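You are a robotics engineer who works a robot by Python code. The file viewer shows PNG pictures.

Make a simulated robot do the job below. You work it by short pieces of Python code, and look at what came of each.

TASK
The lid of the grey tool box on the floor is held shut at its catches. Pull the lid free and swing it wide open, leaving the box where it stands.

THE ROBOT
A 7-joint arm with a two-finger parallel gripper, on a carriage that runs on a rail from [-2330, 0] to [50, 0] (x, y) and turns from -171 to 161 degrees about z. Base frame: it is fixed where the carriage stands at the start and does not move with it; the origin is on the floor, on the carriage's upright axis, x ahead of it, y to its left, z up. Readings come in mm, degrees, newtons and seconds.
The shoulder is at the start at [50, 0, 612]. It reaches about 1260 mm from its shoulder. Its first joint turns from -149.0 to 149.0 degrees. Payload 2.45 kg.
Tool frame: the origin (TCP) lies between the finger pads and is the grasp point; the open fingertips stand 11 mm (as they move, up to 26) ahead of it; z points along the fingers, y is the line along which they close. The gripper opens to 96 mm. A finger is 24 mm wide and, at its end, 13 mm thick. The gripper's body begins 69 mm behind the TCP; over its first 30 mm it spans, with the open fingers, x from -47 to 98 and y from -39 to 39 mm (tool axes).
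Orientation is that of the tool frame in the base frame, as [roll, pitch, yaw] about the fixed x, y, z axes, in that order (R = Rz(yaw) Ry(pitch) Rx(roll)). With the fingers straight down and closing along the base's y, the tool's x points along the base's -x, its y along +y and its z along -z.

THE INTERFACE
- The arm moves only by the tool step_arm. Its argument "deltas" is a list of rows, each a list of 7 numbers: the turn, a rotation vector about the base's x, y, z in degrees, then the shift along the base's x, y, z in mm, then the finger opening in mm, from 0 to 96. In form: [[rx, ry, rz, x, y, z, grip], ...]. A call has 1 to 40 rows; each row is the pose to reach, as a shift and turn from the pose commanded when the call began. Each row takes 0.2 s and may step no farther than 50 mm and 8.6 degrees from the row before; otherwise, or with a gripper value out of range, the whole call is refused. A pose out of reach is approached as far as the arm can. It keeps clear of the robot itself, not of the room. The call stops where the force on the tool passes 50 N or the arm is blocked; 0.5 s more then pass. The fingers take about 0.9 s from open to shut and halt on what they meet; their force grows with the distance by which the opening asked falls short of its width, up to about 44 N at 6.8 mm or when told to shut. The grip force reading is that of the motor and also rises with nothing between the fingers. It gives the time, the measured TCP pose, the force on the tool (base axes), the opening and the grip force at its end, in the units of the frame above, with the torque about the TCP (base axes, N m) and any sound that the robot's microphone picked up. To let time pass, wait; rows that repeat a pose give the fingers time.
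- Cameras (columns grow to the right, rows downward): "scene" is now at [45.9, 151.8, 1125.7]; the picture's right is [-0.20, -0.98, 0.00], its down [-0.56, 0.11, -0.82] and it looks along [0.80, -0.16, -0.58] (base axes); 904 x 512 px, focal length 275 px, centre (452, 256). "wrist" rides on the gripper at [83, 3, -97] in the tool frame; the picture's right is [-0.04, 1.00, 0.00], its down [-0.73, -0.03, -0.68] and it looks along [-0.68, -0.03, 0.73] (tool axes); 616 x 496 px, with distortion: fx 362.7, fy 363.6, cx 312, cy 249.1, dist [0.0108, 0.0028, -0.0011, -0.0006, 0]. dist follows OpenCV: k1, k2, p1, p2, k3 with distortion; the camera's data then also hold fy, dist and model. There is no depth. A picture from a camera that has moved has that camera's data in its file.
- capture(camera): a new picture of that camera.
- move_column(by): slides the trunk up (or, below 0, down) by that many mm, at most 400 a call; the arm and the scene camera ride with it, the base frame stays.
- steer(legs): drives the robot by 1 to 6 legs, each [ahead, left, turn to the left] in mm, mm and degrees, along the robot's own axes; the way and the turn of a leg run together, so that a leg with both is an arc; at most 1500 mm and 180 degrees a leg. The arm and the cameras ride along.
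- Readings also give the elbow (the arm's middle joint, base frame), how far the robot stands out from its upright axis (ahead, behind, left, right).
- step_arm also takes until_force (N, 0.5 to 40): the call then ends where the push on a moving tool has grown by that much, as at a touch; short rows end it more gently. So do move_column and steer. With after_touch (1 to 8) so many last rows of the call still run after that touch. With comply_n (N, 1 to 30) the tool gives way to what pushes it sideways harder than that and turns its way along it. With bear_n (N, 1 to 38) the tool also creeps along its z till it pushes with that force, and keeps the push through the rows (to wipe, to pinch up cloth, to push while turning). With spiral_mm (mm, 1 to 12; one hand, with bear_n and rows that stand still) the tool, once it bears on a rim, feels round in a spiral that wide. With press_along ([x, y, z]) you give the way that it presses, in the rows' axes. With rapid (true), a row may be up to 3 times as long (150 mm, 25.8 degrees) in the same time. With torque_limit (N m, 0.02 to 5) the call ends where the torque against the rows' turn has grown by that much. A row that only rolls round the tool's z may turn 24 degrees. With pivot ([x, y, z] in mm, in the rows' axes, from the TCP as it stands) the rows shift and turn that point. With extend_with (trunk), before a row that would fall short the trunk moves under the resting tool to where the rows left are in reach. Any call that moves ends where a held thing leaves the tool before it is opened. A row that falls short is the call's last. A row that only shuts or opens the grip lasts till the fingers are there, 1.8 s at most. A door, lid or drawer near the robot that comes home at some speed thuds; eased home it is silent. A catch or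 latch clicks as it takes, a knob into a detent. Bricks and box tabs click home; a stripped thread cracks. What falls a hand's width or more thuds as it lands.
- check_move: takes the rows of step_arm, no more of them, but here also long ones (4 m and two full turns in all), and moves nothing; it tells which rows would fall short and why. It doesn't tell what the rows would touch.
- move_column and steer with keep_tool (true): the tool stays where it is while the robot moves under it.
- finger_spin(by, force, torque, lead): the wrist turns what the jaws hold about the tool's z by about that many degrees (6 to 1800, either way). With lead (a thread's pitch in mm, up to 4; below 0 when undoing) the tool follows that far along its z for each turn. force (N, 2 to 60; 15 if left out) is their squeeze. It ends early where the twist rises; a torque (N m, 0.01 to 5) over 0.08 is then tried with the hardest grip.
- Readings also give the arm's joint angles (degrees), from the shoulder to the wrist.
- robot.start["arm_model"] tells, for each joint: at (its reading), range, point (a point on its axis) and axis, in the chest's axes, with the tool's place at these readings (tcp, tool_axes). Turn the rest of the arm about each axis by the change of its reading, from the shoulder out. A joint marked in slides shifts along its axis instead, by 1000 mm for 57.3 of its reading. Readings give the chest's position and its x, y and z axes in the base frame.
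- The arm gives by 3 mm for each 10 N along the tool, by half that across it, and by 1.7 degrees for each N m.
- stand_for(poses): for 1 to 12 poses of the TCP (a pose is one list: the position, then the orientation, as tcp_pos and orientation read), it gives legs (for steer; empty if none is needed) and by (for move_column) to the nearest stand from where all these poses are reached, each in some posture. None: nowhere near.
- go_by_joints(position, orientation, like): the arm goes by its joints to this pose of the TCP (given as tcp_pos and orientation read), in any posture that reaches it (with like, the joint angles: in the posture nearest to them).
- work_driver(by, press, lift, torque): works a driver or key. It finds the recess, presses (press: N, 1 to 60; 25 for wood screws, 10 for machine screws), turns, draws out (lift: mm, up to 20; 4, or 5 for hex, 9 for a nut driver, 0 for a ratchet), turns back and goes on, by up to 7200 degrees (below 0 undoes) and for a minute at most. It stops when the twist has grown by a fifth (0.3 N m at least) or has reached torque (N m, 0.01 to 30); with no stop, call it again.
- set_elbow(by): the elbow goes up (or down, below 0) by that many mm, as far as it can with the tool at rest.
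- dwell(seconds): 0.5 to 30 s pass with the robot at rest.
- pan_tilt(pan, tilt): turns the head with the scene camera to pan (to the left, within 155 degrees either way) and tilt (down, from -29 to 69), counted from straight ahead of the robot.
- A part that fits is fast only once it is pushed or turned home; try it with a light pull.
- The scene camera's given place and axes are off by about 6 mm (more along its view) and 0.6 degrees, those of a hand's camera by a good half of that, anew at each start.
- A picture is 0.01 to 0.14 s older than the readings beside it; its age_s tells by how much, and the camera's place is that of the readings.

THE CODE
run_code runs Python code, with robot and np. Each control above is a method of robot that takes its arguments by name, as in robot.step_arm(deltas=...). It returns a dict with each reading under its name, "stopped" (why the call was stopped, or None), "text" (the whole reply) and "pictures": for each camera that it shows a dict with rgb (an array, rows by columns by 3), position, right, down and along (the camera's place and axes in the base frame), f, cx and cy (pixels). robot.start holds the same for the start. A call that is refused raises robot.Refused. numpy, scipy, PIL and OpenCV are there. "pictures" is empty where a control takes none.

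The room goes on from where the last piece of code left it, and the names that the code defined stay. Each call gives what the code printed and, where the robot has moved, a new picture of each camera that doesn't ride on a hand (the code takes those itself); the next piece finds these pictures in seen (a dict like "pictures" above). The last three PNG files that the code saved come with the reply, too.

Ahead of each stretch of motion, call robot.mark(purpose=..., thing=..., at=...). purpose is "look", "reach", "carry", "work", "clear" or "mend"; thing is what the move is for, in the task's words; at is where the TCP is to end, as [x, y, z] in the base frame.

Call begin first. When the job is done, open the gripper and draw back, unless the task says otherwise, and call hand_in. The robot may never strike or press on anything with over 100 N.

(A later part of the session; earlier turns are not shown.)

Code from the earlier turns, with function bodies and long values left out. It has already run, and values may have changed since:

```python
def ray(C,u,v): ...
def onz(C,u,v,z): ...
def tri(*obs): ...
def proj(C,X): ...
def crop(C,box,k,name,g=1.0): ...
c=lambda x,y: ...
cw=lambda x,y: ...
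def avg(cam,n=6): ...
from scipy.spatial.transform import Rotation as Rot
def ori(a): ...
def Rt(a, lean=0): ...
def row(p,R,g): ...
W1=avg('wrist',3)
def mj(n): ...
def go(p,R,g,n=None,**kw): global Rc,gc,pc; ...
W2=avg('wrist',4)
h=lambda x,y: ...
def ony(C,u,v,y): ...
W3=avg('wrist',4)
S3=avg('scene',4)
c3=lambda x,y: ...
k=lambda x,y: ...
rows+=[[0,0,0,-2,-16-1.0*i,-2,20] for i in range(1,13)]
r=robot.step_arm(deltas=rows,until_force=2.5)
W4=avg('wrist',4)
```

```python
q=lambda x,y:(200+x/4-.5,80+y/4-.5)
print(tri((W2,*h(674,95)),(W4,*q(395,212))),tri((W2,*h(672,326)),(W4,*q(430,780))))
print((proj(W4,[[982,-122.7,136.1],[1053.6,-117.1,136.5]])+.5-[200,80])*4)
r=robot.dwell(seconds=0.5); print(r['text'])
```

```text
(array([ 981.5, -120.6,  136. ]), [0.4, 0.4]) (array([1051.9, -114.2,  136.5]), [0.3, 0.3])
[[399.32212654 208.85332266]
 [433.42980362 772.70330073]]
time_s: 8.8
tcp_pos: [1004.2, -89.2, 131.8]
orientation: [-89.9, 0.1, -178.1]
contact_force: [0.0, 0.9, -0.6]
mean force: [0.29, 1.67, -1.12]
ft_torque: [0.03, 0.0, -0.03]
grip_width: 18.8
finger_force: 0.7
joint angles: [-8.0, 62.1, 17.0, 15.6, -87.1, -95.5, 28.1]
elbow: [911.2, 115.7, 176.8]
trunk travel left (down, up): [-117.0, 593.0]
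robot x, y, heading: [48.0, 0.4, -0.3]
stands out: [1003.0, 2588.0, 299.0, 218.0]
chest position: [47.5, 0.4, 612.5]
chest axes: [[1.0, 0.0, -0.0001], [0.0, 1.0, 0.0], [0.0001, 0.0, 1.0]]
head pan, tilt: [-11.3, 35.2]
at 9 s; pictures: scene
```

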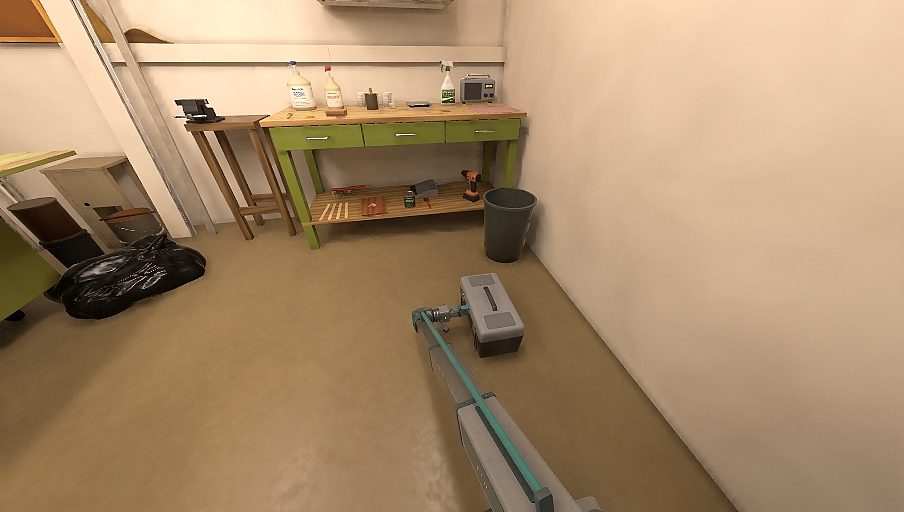

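```python
robot.mark(purpose='reach',thing='lid of the grey tool box',at=[1004,-89,131])
r=robot.step_arm(deltas=[[0,0,0,0,0.6,-0.8,0]]); print(r['text'])
W5=avg('wrist',4); crop(W5,(200,80,420,330),4,'w.png',0.75)
```

```text
time_s: 9.6
tcp_pos: [1005.0, -88.9, 131.2]
orientation: [-90.0, 0.1, -178.3]
contact_force: [1.8, -2.3, 0.3]
ft_torque: [0.0, 0.01, -0.02]
grip_width: 7.9
finger_force: 43.5
joint angles: [-8.0, 62.1, 17.0, 15.6, -87.1, -95.5, 28.1]
elbow: [911.2, 115.7, 176.8]
joints allow a turn about the tool's z of: [140.0, -200.0]
trunk travel left (down, up): [-117.0, 593.0]
robot x, y, heading: [48.0, 0.4, -0.3]
stands out: [1003.0, 2588.0, 299.0, 218.0]
chest position: [47.6, 0.4, 612.5]
chest axes: [[1.0, -0.0003, -0.0002], [0.0003, 1.0, 0.0], [0.0002, 0.0, 1.0]]
head pan, tilt: [-11.3, 35.2]
at 10 s; pictures: scene, w.png
```

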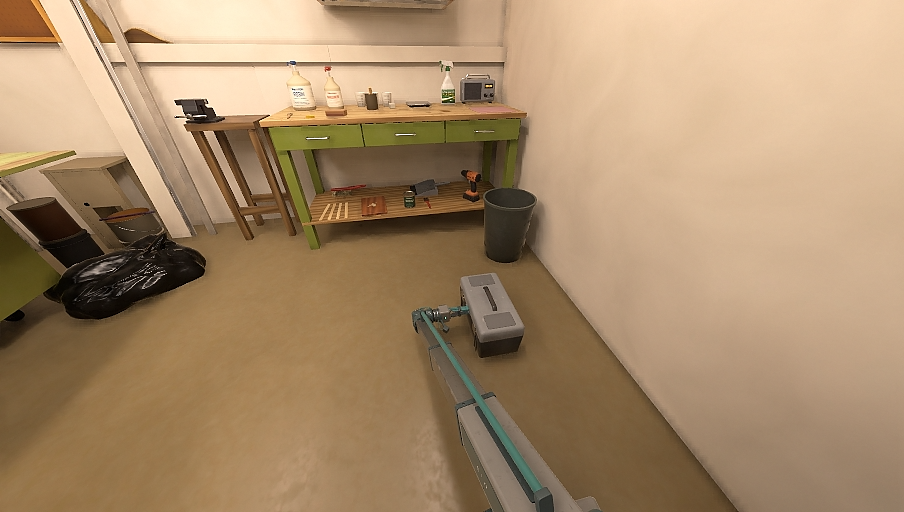

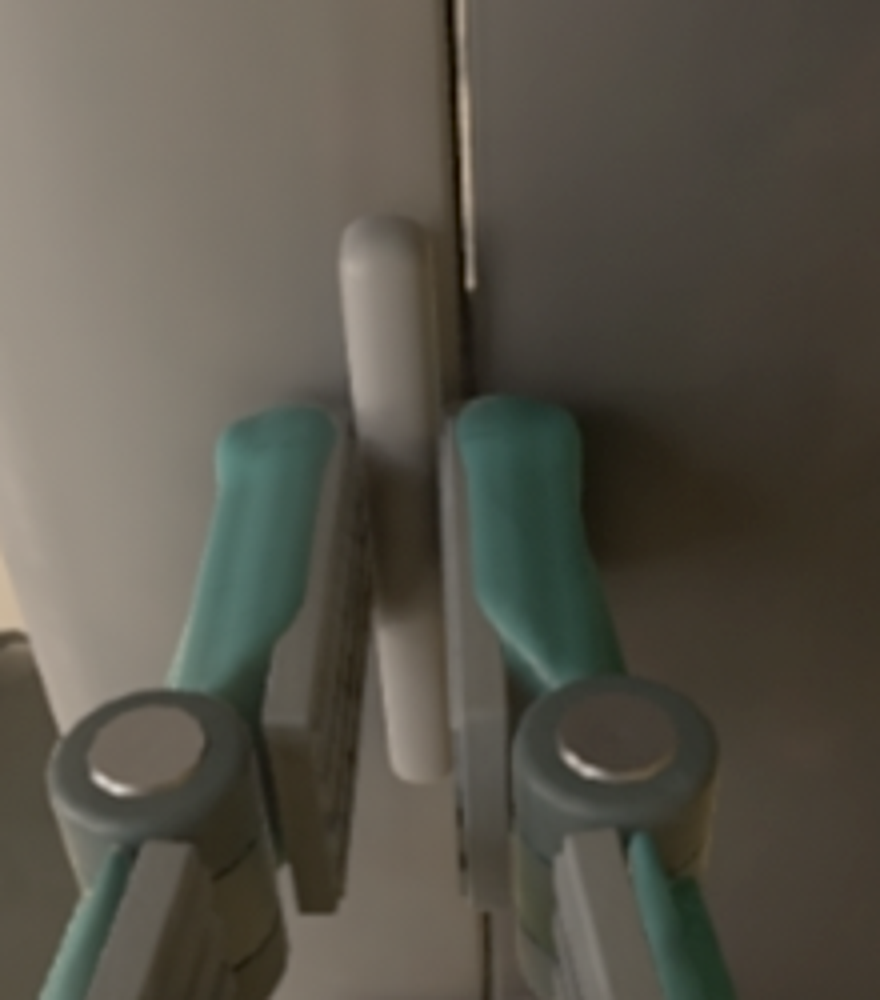

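```python
pg=np.array([1004.4,-88.8,131.3]); Rg=Rt(-90,2)
H=np.array([1004.4,-318,124.]); ax=np.array([np.cos(np.radians(.3)),np.sin(np.radians(.3)),0])
pc=pg.copy(); Rc=Rg; th=0.
def arc(angs,g=0):
    return [[float(x) for x in (*(ax*a),*(H+Rot.from_rotvec(ax*a,degrees=True).apply(pc-H)-pc),g)] for a in angs]
rows=arc([0.4,0.9,1.4,2,2.6,3.3,4.1,5,6])
robot.mark(purpose='work',thing='lid of the grey tool box',at=(pc+rows[-1][3:6]).round().tolist())
r=robot.step_arm(deltas=rows); print(r['text'])
if r['stopped'] is None: pc=pc+rows[-1][3:6]; th+=6
W6=avg('wrist',3); crop(W6,(0,0,616,496),2,'w.png',0.75)
```

```text
time_s: 11.9
tcp_pos: [1005.7, -92.6, 154.2]
orientation: [-95.9, 0.1, -178.4]
contact_force: [2.2, -1.2, -2.5]
ft_torque: [0.04, -0.17, 0.06]
grip_width: 7.9
finger_force: 43.9
joint angles: [-7.8, 64.4, 16.4, 15.0, -82.0, -92.9, 26.3]
elbow: [909.5, 111.8, 220.2]
joints allow a turn about the tool's z of: [140.0, -190.0]
trunk travel left (down, up): [-117.0, 593.0]
robot x, y, heading: [48.0, 0.4, -0.3]
stands out: [1003.0, 2588.0, 299.0, 219.0]
chest position: [47.6, 0.4, 612.5]
chest axes: [[1.0, -0.0001, -0.0002], [0.0001, 1.0, 0.0], [0.0002, 0.0, 1.0]]
head pan, tilt: [-11.3, 35.2]
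at 12 s; pictures: scene, w.png
```

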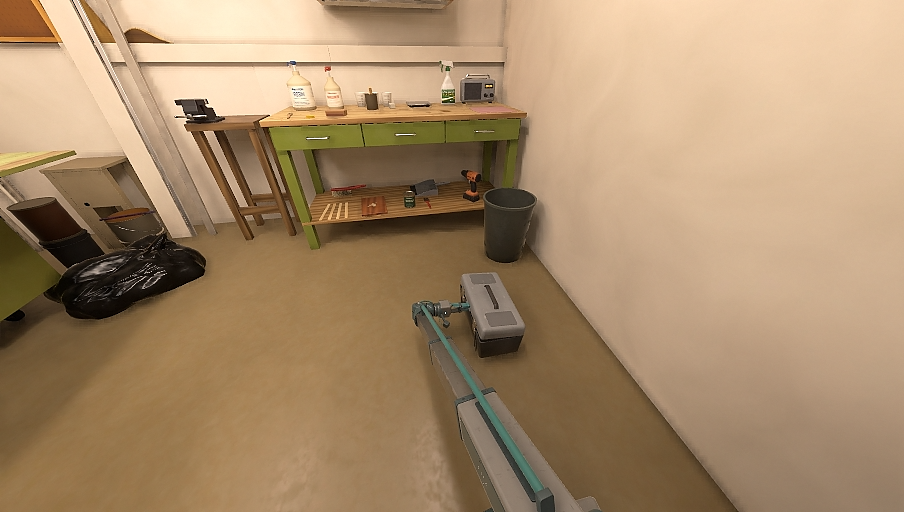

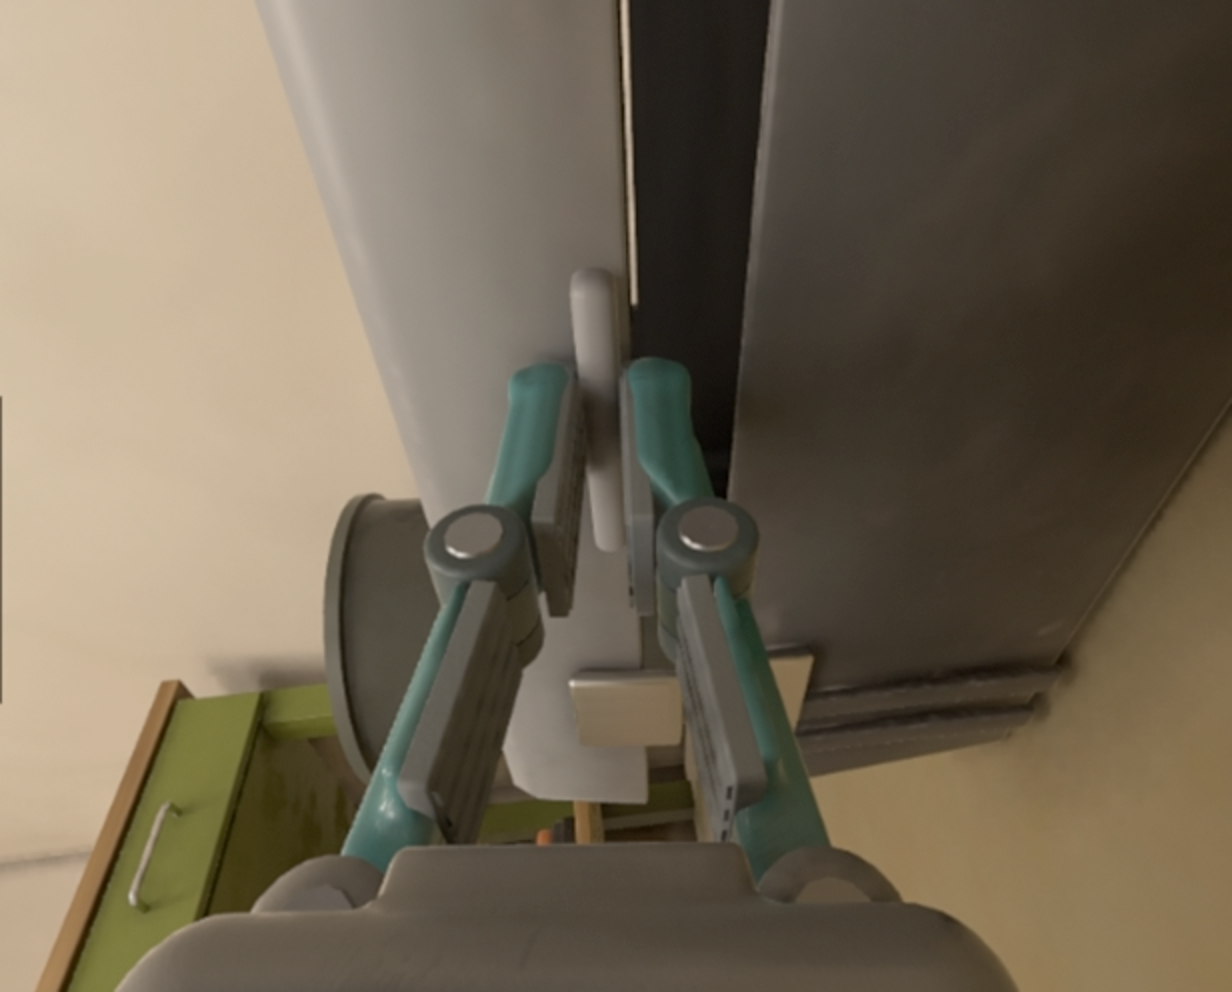

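```python
def swing(da,n,**kw):
    global pc,th
    rows=arc(da*mj(n))
    robot.mark(purpose='work',thing='lid of the grey tool box',at=(pc+rows[-1][3:6]).round().tolist())
    r=robot.step_arm(deltas=rows,**kw); print(r['text'])
    if r['stopped'] is None: pc=pc+rows[-1][3:6]; th+=da
    Rm=Rot.from_euler('xyz',r['orientation'],degrees=True)
    print('cmd',pc,'tool force',Rm.inv().apply(r['contact_force']))
    return r
r=swing(39,9)
W7=avg('wrist',3); crop(W7,(0,0,616,496),2,'w.png',0.75)
```

```text
time_s: 14.2
tcp_pos: [1004.1, -160.5, 292.8]
orientation: [-135.2, 1.2, -178.7]
contact_force: [-0.6, 3.0, 2.3]
ft_torque: [0.09, -0.05, 0.04]
grip_width: 7.9
finger_force: 44.2
joint angles: [0.5, 79.6, 13.7, 12.4, -45.5, -80.5, 7.0]
elbow: [896.1, -9.2, 462.2]
joints allow a turn about the tool's z of: [160.0, -180.0]
trunk travel left (down, up): [-117.0, 593.0]
robot x, y, heading: [48.0, 0.4, -0.3]
stands out: [1002.0, 2587.0, 299.0, 219.0]
chest position: [47.4, 0.4, 612.5]
chest axes: [[1.0, 0.0001, 0.0002], [-0.0001, 1.0, -0.0001], [-0.0002, 0.0001, 1.0]]
head pan, tilt: [-11.3, 35.2]
cmd [1004.77851874 -161.09109408  291.22853215] tool force [ 0.48349937  0.50967262 -3.76250743]
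at 14 s; pictures: scene, w.png
```

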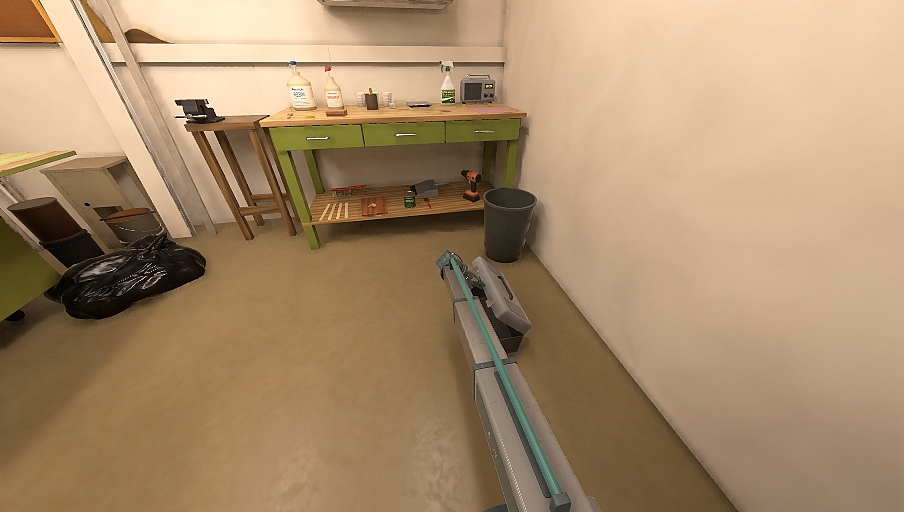

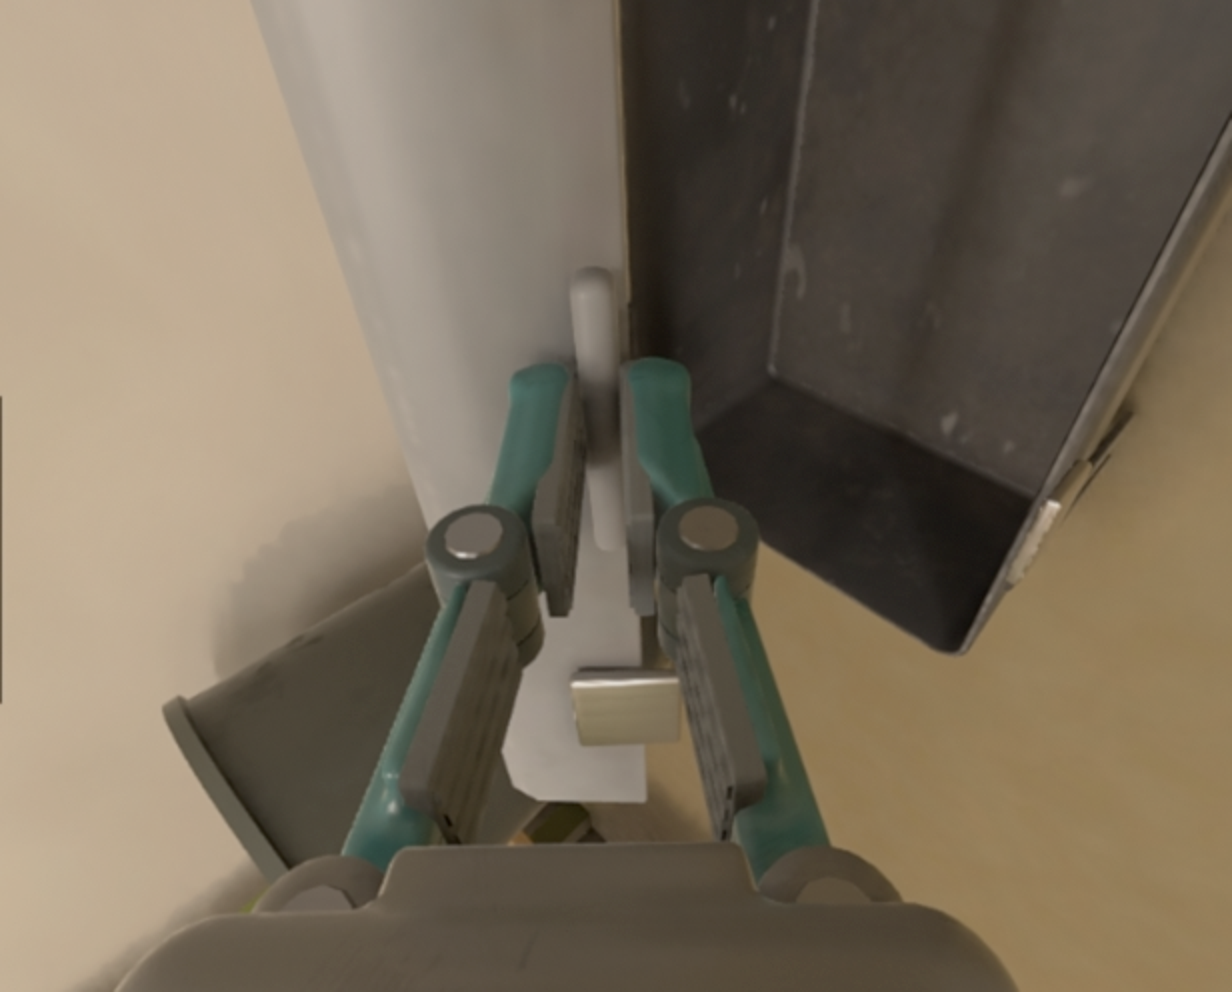

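```python
H=np.array([1004.4,-319.5,125.5])
r=swing(44,10)
W8=avg('wrist',3); crop(W8,(0,0,616,496),2,'w.png',0.75)
print(robot.check_move(deltas=arc(np.arange(2,42,2.)))['text'])
```

```text
time_s: 16.7
tcp_pos: [1004.9, -319.9, 361.2]
orientation: [-179.0, 1.9, -179.8]
contact_force: [-2.4, 0.4, 8.4]
ft_torque: [0.07, -0.11, -0.02]
grip_width: 7.9
finger_force: 43.8
joint angles: [19.4, 87.9, 14.8, 13.6, -0.4, -85.8, -19.5]
elbow: [905.1, -287.1, 577.8]
joints allow a turn about the tool's z of: [190.0, -150.0]
trunk travel left (down, up): [-117.0, 593.0]
robot x, y, heading: [48.0, 0.4, -0.3]
stands out: [1002.0, 2587.0, 299.0, 366.0]
chest position: [47.1, 0.5, 612.5]
chest axes: [[1.0, 0.0, 0.0008], [0.0, 1.0, -0.0002], [-0.0008, 0.0002, 1.0]]
head pan, tilt: [-11.3, 35.2]
cmd [1005.61408758 -320.67152813  354.75231653] tool force [ 2.11876691  0.2604054  -8.48074382]
would fall short: row 15, 16, 17, 18, 19, 20 (row 15: joint 3, 4 at its end (1 is at the shoulder); short by 5.0 mm and 1.0 degrees; no clear posture reaches the last pose from here; with extend_with the robot looks for a place from which the rows are in reach)
at 17 s; pictures: scene, w.png
```

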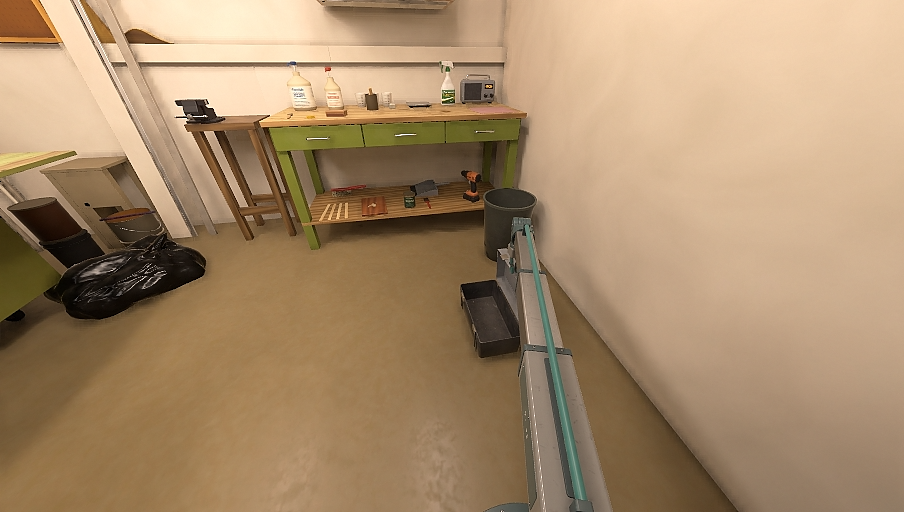

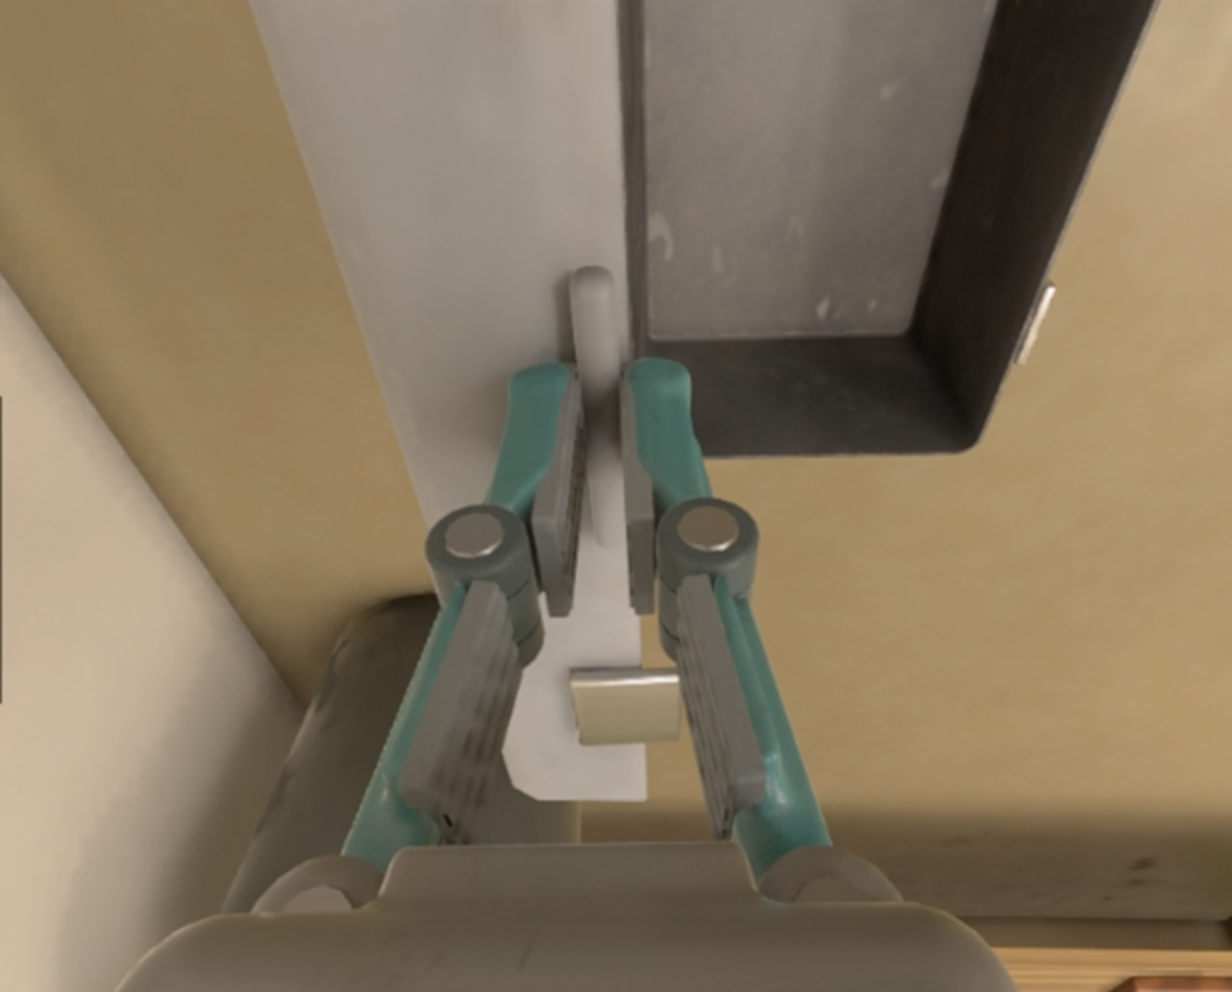

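```python
H=np.array([1004.4,-326.5,124.])
pa=np.array([1004.9,-320.2,360.2])
rows=[]
for a,s in zip((1,2,3,4),(0.3,0.65,0.9,1)):
    p=H+Rot.from_rotvec(ax*a,degrees=True).apply(pc+(pa-pc)*s-H)
    rows.append([float(x) for x in (*(ax*a),*(p-pc),0)])
robot.mark(purpose='work',thing='lid of the grey tool box',at=(H+Rot.from_rotvec(ax*20,degrees=True).apply(pa-H)).round().tolist())
r=robot.step_arm(deltas=rows); print(r['tcp_pos'],r['contact_force'],r['stopped'],r['grip_width'])
pc=p; th+=4
if r['stopped'] is None and r['contact_force'][1]<2.5:
    r=robot.step_arm(deltas=arc(np.arange(1,29)*0.85),until_force=2.5); print(r['text'])
Rm=Rot.from_euler('xyz',r['orientation'],degrees=True)
print('tool force',Rm.inv().apply(r['contact_force']),(Rm*Rg.inv()).as_rotvec(degrees=True))
W9=avg('wrist',3); crop(W9,(0,0,616,496),2,'w.png',0.75)
```

```text
[1004.7, -336.7, 361.3] [0.2, -1.1, 1.5] None 7.9
time_s: 19.2
tcp_pos: [1004.1, -344.6, 360.0]
orientation: [175.4, 1.8, 180.0]
contact_force: [0.5, -2.5, 2.7]
ft_torque: [-0.26, 0.01, -0.02]
grip_width: 7.9
finger_force: 44.7
joint angles: [21.8, 87.9, 15.3, 14.0, 4.9, -87.9, -22.0]
elbow: [904.1, -326.0, 579.8]
joints allow a turn about the tool's z of: [190.0, -150.0]
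trunk travel left (down, up): [-117.0, 593.0]
robot x, y, heading: [48.0, 0.4, -0.3]
stands out: [1002.0, 2587.0, 299.0, 412.0]
chest position: [47.4, 0.4, 612.5]
chest axes: [[1.0, -0.0001, 0.0002], [0.0001, 1.0, 0.0], [-0.0002, 0.0, 1.0]]
head pan, tilt: [-11.3, 35.2]
stopped in row 4: the force on the tool changed by as much as was asked; the commanded pose now lies on the row's line, as far along as the tool got
tool force [-0.58456233 -2.2767765  -2.8748175 ] [ 9.45973137e+01  2.79840878e-01 -3.76227111e-02]
at 19 s; pictures: scene, w.png
```

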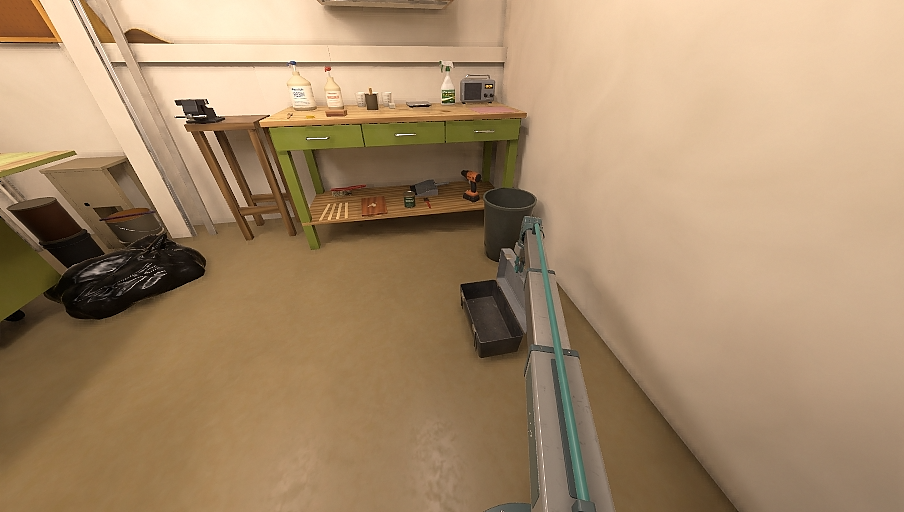

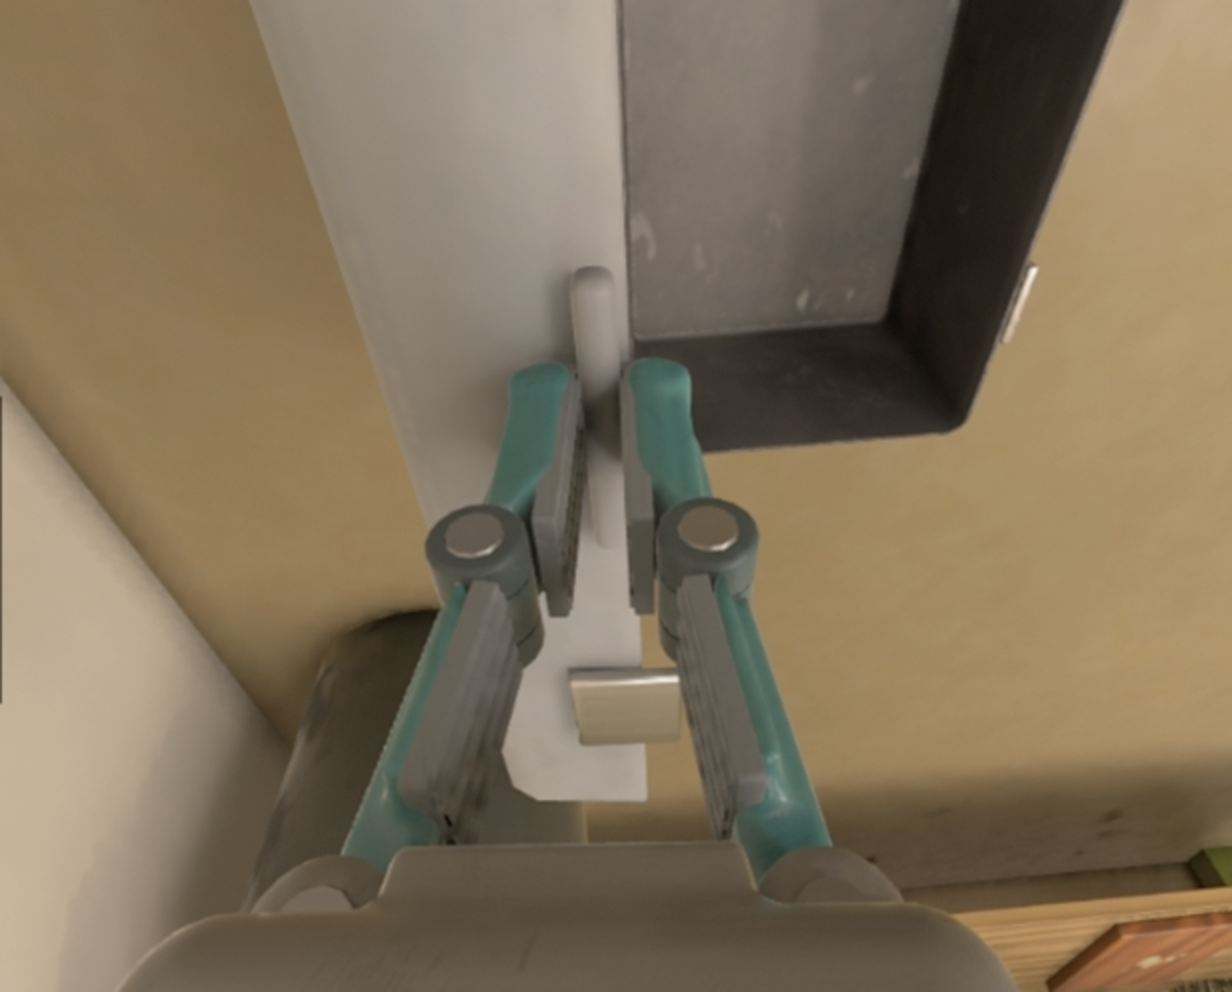

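```python
pc=H+Rot.from_rotvec(ax*1.85,degrees=True).apply(pc-H); print(pc)
r=robot.step_arm(deltas=arc(np.arange(1,28)*0.85),until_force=6); print(r['text'])
def info(r):
    Rm=Rot.from_euler('xyz',r['orientation'],degrees=True)
    print('tool force',Rm.inv().apply(r['contact_force']),(Rm*Rg.inv()).as_rotvec(degrees=True))
    print('hinge torque',r['ft_torque'][0]+np.cross((np.array(r['tcp_pos'])-H)/1000,r['contact_force'])[0])
info(r)
W10=avg('wrist',3); crop(W10,(0,0,616,496),2,'w.png',0.75)
```

```text
[1005.02622522 -344.30702142  359.61175232]
time_s: 24.4
tcp_pos: [1005.6, -412.5, 345.8]
orientation: [156.8, 1.5, 179.6]
contact_force: [-1.0, 2.8, 0.7]
ft_torque: [0.1, -0.11, 0.04]
grip_width: 8.3
finger_force: 43.9
joint angles: [29.0, 86.3, 16.9, 15.9, 21.1, -96.2, -28.3]
elbow: [912.9, -450.2, 552.9]
joints allow a turn about the tool's z of: [200.0, -140.0]
trunk travel left (down, up): [-117.0, 593.0]
robot x, y, heading: [48.0, 0.4, -0.3]
stands out: [1004.0, 2588.0, 299.0, 560.0]
chest position: [47.4, 0.4, 612.4]
chest axes: [[1.0, 0.0003, 0.0002], [-0.0003, 1.0, -0.0001], [-0.0002, 0.0001, 1.0]]
head pan, tilt: [-11.3, 35.2]
stopped in row 24: the force on the tool changed by as much as was asked; the commanded pose now lies on the row's line, as far along as the tool got
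tool force [1.00084993 2.85327788 0.4325561 ] [ 1.13189992e+02  6.03434114e-01 -8.16234458e-02]
hinge torque -0.5812400000000001
at 24 s; pictures: scene, w.png
```

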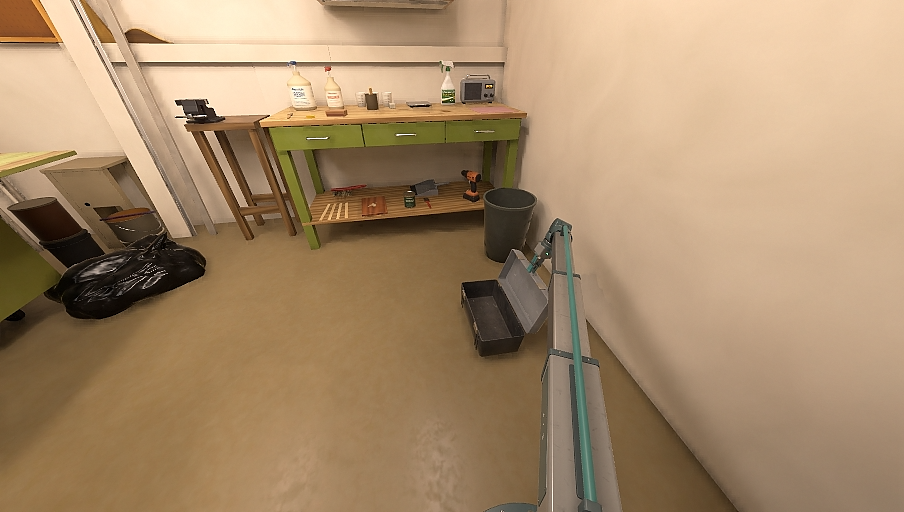

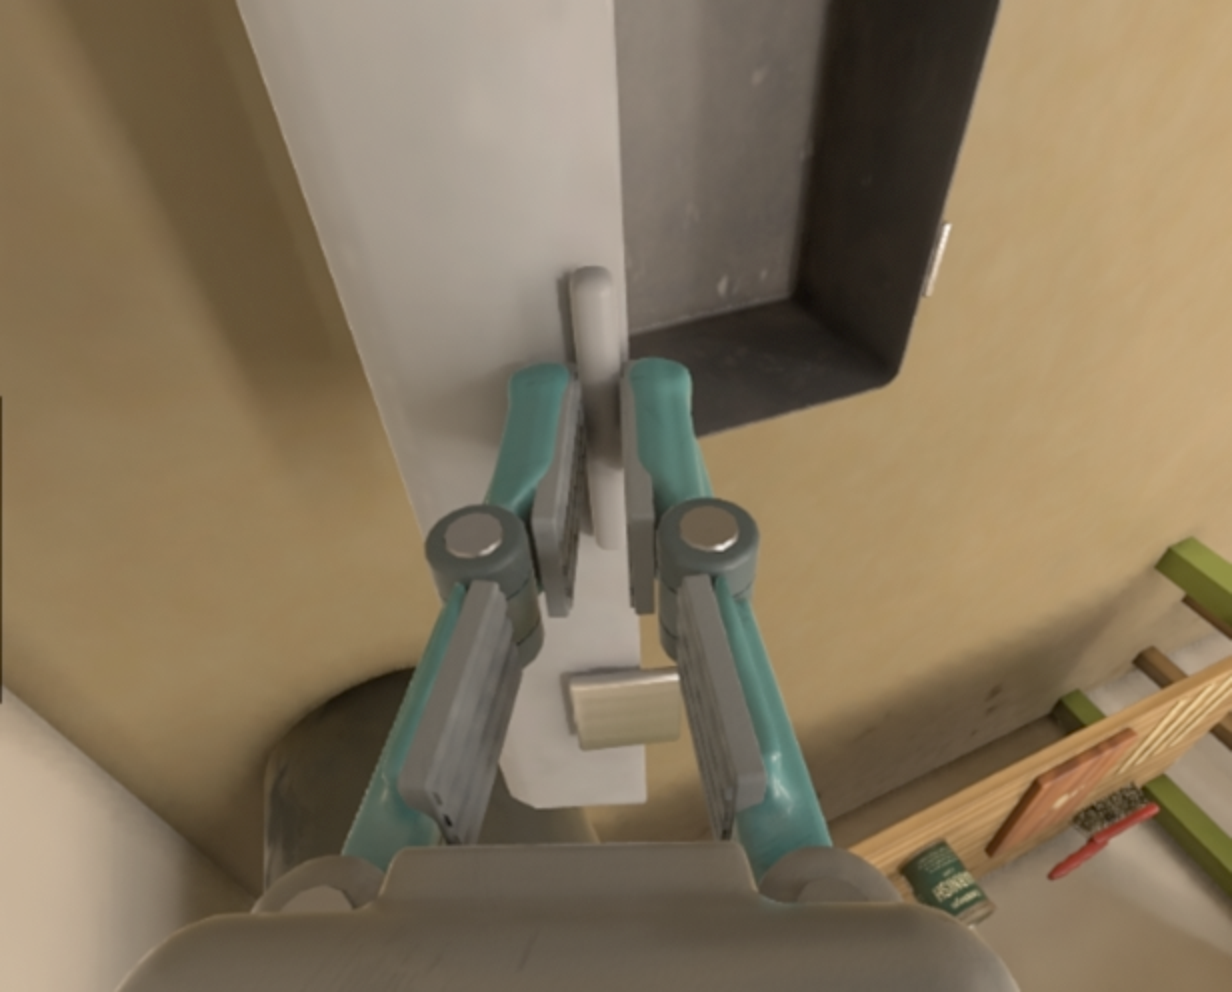

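```python
S4=avg('scene',4); crop(S4,(430,262,540,367),10,'crop.png',0.7)
for C,a,b in ((W8,(1051,286),(908,334)),(W9,(1034,266),(884,320)),(W10,(947,223),(793,298))):
    print(onz(C,*h(*a),122).round(1),onz(C,*h(*b),5).round(1))
```

```text
[1104.1 -119.2  122. ] [1203.2 -135.6    5. ]
[1105.1 -118.3  122. ] [1203.6 -135.3    5. ]
[1110.3 -115.2  122. ] [1211.7 -130.5    5. ]
at 24 s; pictures: crop.png
```

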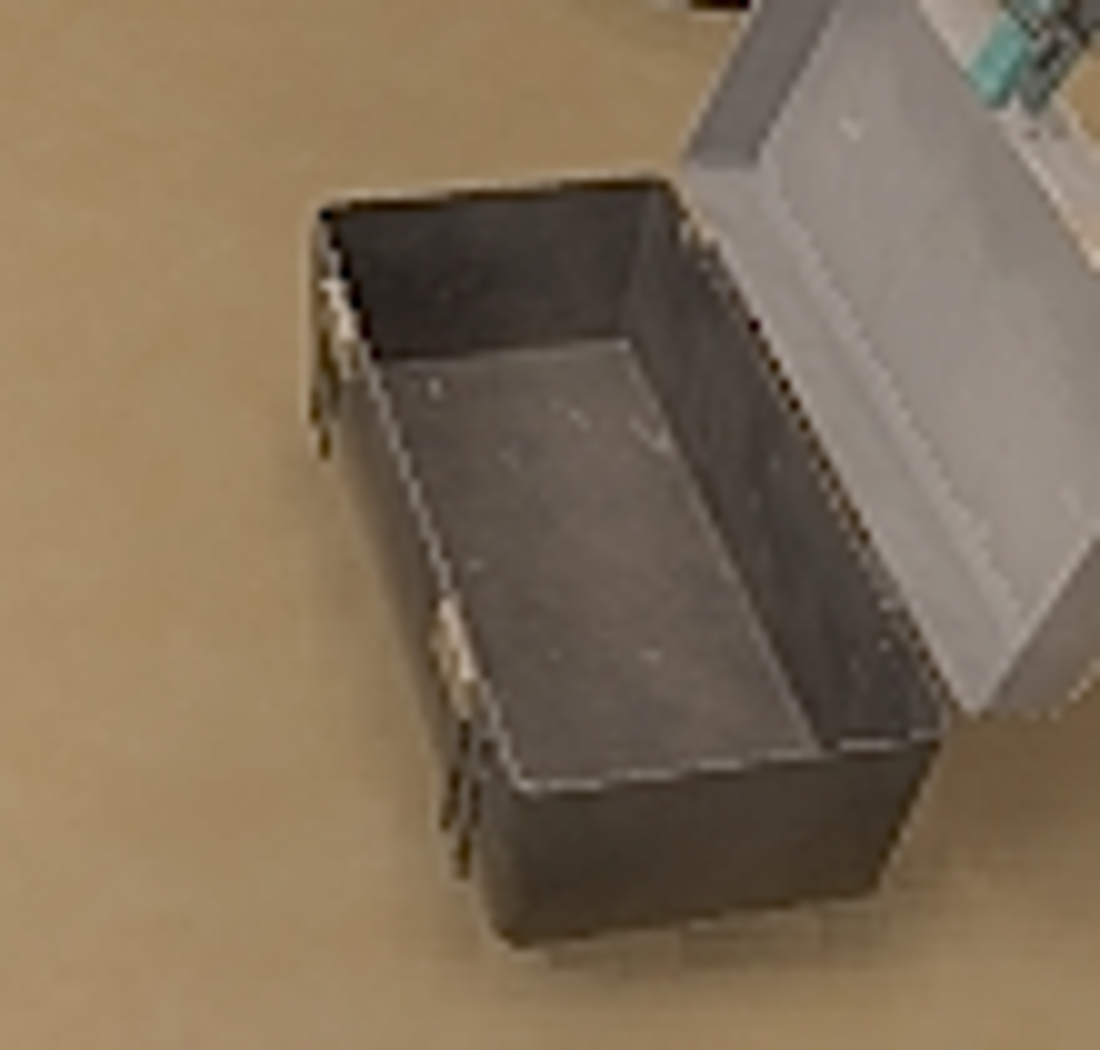

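```python
pc=np.array(r['tcp_pos']); H0=H.copy(); H=np.array([1004.4,-312,0.])
rows=arc(-2.8*mj(5)); H=H0
robot.mark(purpose='mend',thing='grey tool box',at=(pc+rows[-1][3:6]).round().tolist())
r=robot.step_arm(deltas=rows); print(r['text']); info(r)
S5=avg('scene',4); crop(S5,(430,262,540,367),10,'crop.png',0.7)
```

```text
time_s: 25.8
tcp_pos: [1005.3, -397.8, 350.4]
orientation: [159.6, 1.5, 179.4]
contact_force: [-2.2, 1.6, 0.6]
ft_torque: [0.05, -0.08, -0.01]
grip_width: 8.3
finger_force: 43.8
joint angles: [27.7, 86.7, 16.5, 15.6, 18.8, -94.8, -27.2]
elbow: [910.8, -424.8, 558.7]
joints allow a turn about the tool's z of: [200.0, -140.0]
trunk travel left (down, up): [-117.0, 593.0]
robot x, y, heading: [48.0, 0.4, -0.3]
stands out: [1004.0, 2588.0, 299.0, 533.0]
chest position: [47.4, 0.4, 612.5]
chest axes: [[1.0, 0.0, 0.0001], [0.0, 1.0, -0.0001], [-0.0001, 0.0001, 1.0]]
head pan, tilt: [-11.3, 35.2]
tool force [ 2.20016847  1.70727328 -0.06690769] [110.39235704   0.34434473  -0.2959246 ]
hinge torque -0.35502
at 26 s; pictures: scene, crop.png
```

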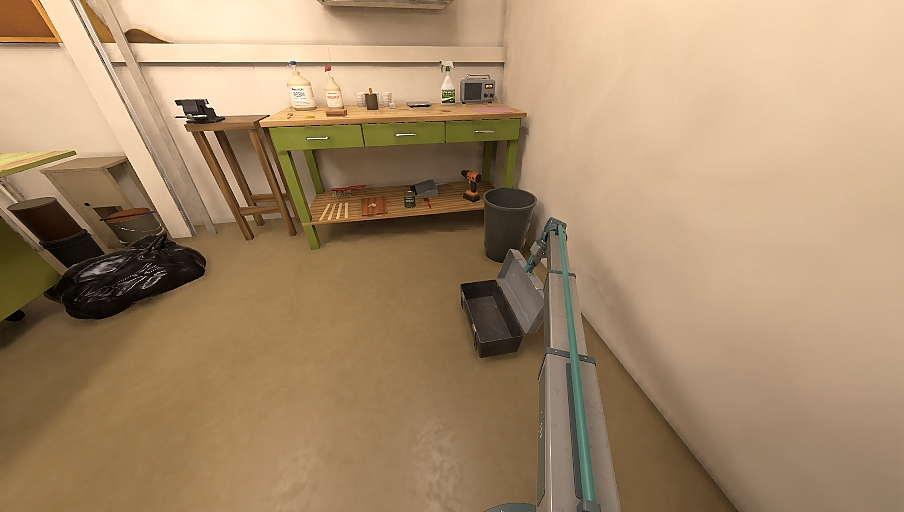

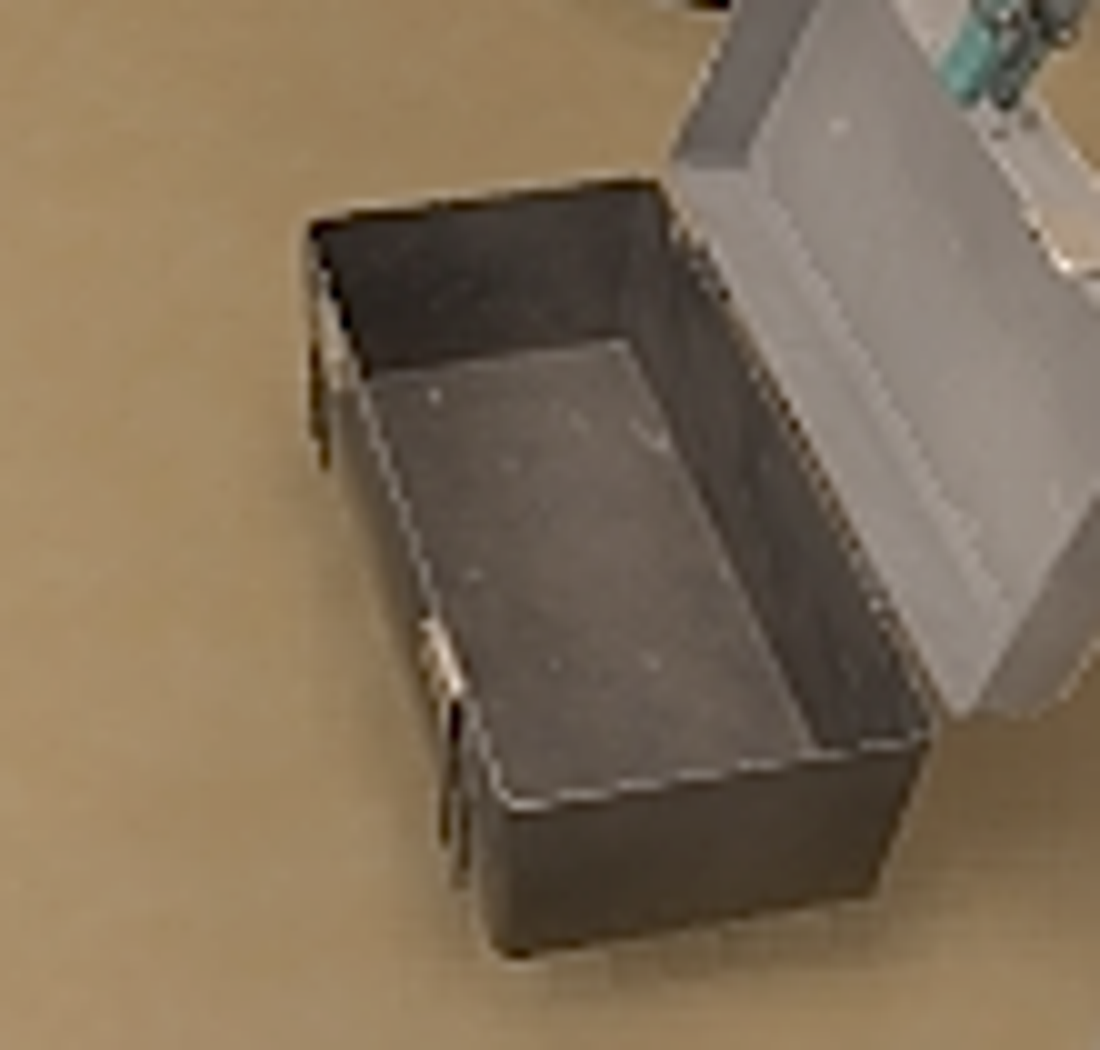

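```python
pc=np.array(r['tcp_pos'])
rows=[[0,0,0,0,0,0,24],[0,0,0,0,-2,6,32],[0,0,0,-2,-6,19,44],[-2,0,0,-9,-9,42,58],[-5,0,0,-23,-9,70,72],[-9,0,0,-42,-6,98,84],[-13,0,0,-61,-3,122,96],[-16,0,0,-75,0,138,96],[-17,0,0,-80,0,144,96]]
t=robot.check_move(deltas=rows)['text']; print(t)
if 'every row' in t:
    robot.mark(purpose='clear',thing='lid of the grey tool box',at=(pc+rows[-1][3:6]).round().tolist())
    r=robot.step_arm(deltas=rows); print(r['text'])
    S6=avg('scene',4); crop(S6,(430,232,570,367),8,'crop.png',0.7)
    W11=avg('wrist',2); crop(W11,(0,0,616,496),2,'w.png',0.75)
```

```text
every row is in reach
time_s: 28.6
tcp_pos: [925.9, -398.2, 492.5]
orientation: [176.8, 1.7, 180.0]
contact_force: [-1.4, 0.1, 0.7]
ft_torque: [-0.02, 0.0, -0.05]
grip_width: 96.4
finger_force: 0.0
joint angles: [26.4, 96.0, 13.7, 12.8, 3.6, -96.0, -26.1]
elbow: [830.2, -361.4, 695.9]
joints allow a turn about the tool's z of: [190.0, -140.0]
trunk travel left (down, up): [-117.0, 593.0]
robot x, y, heading: [48.0, 0.4, -0.3]
stands out: [923.0, 2588.0, 299.0, 468.0]
chest position: [47.5, 0.4, 612.5]
chest axes: [[1.0, 0.0, 0.0], [0.0, 1.0, 0.0], [0.0, 0.0, 1.0]]
head pan, tilt: [-11.3, 35.2]
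at 29 s; pictures: scene, crop.png, w.png
```

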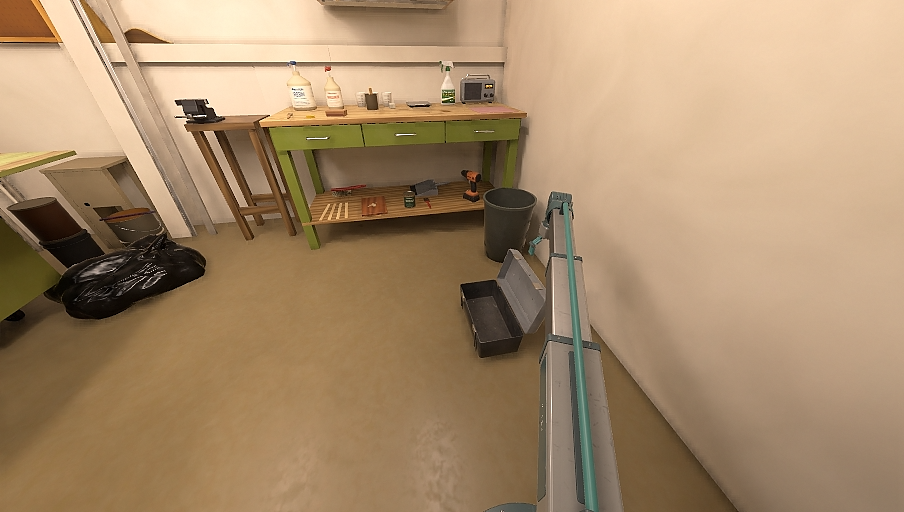

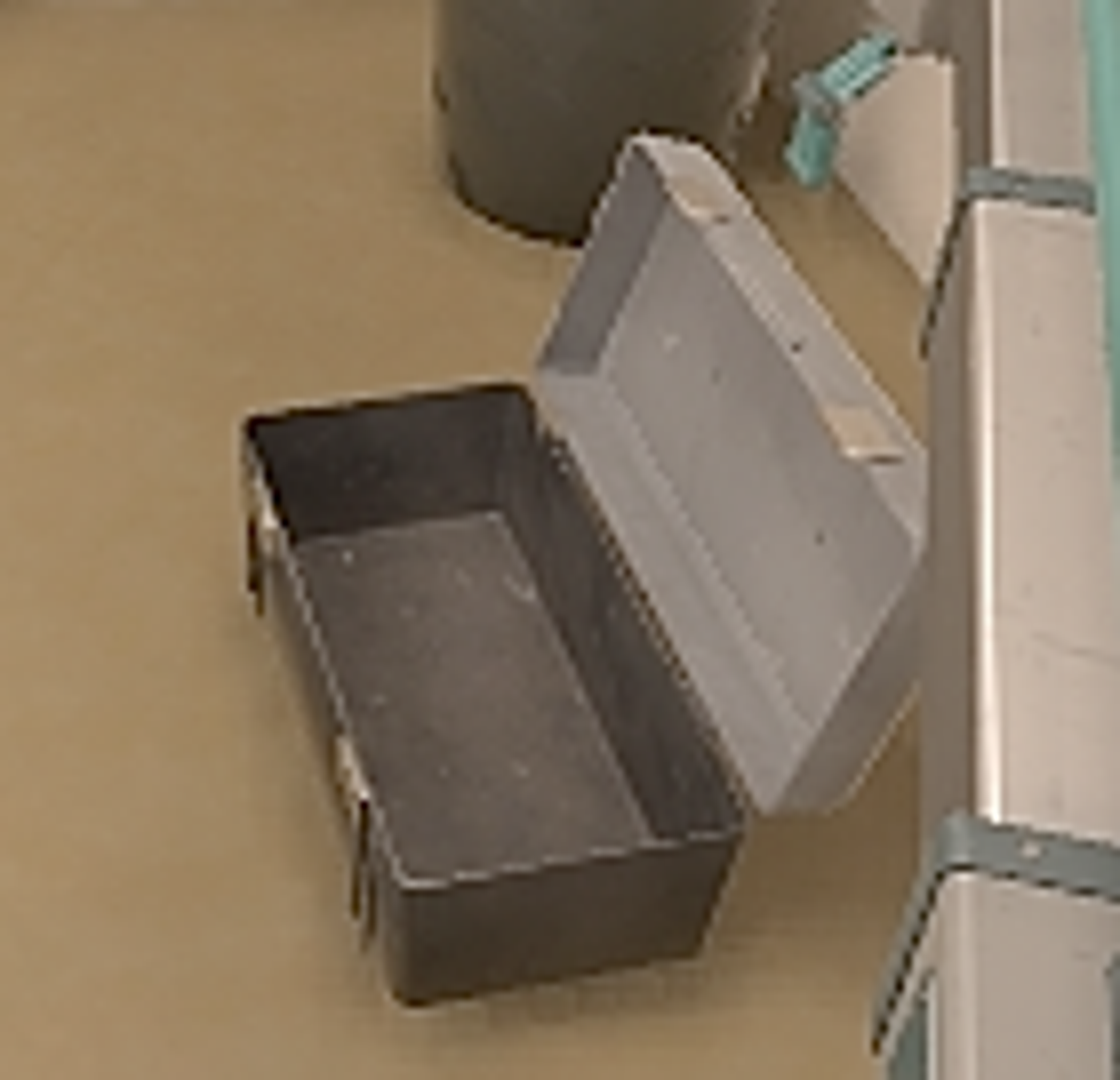

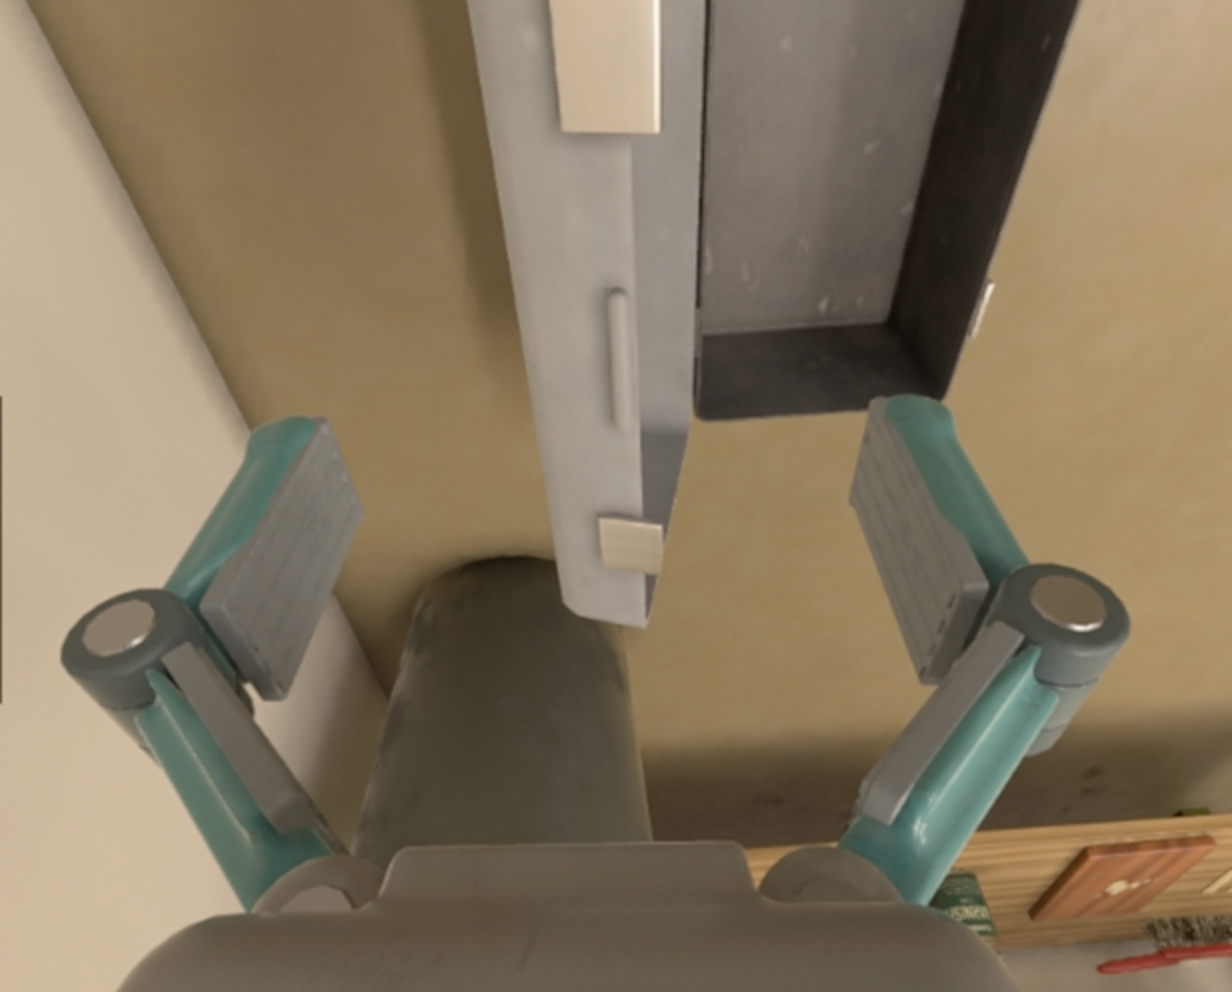

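Request:
hand_in()

```text
Handed in.
```

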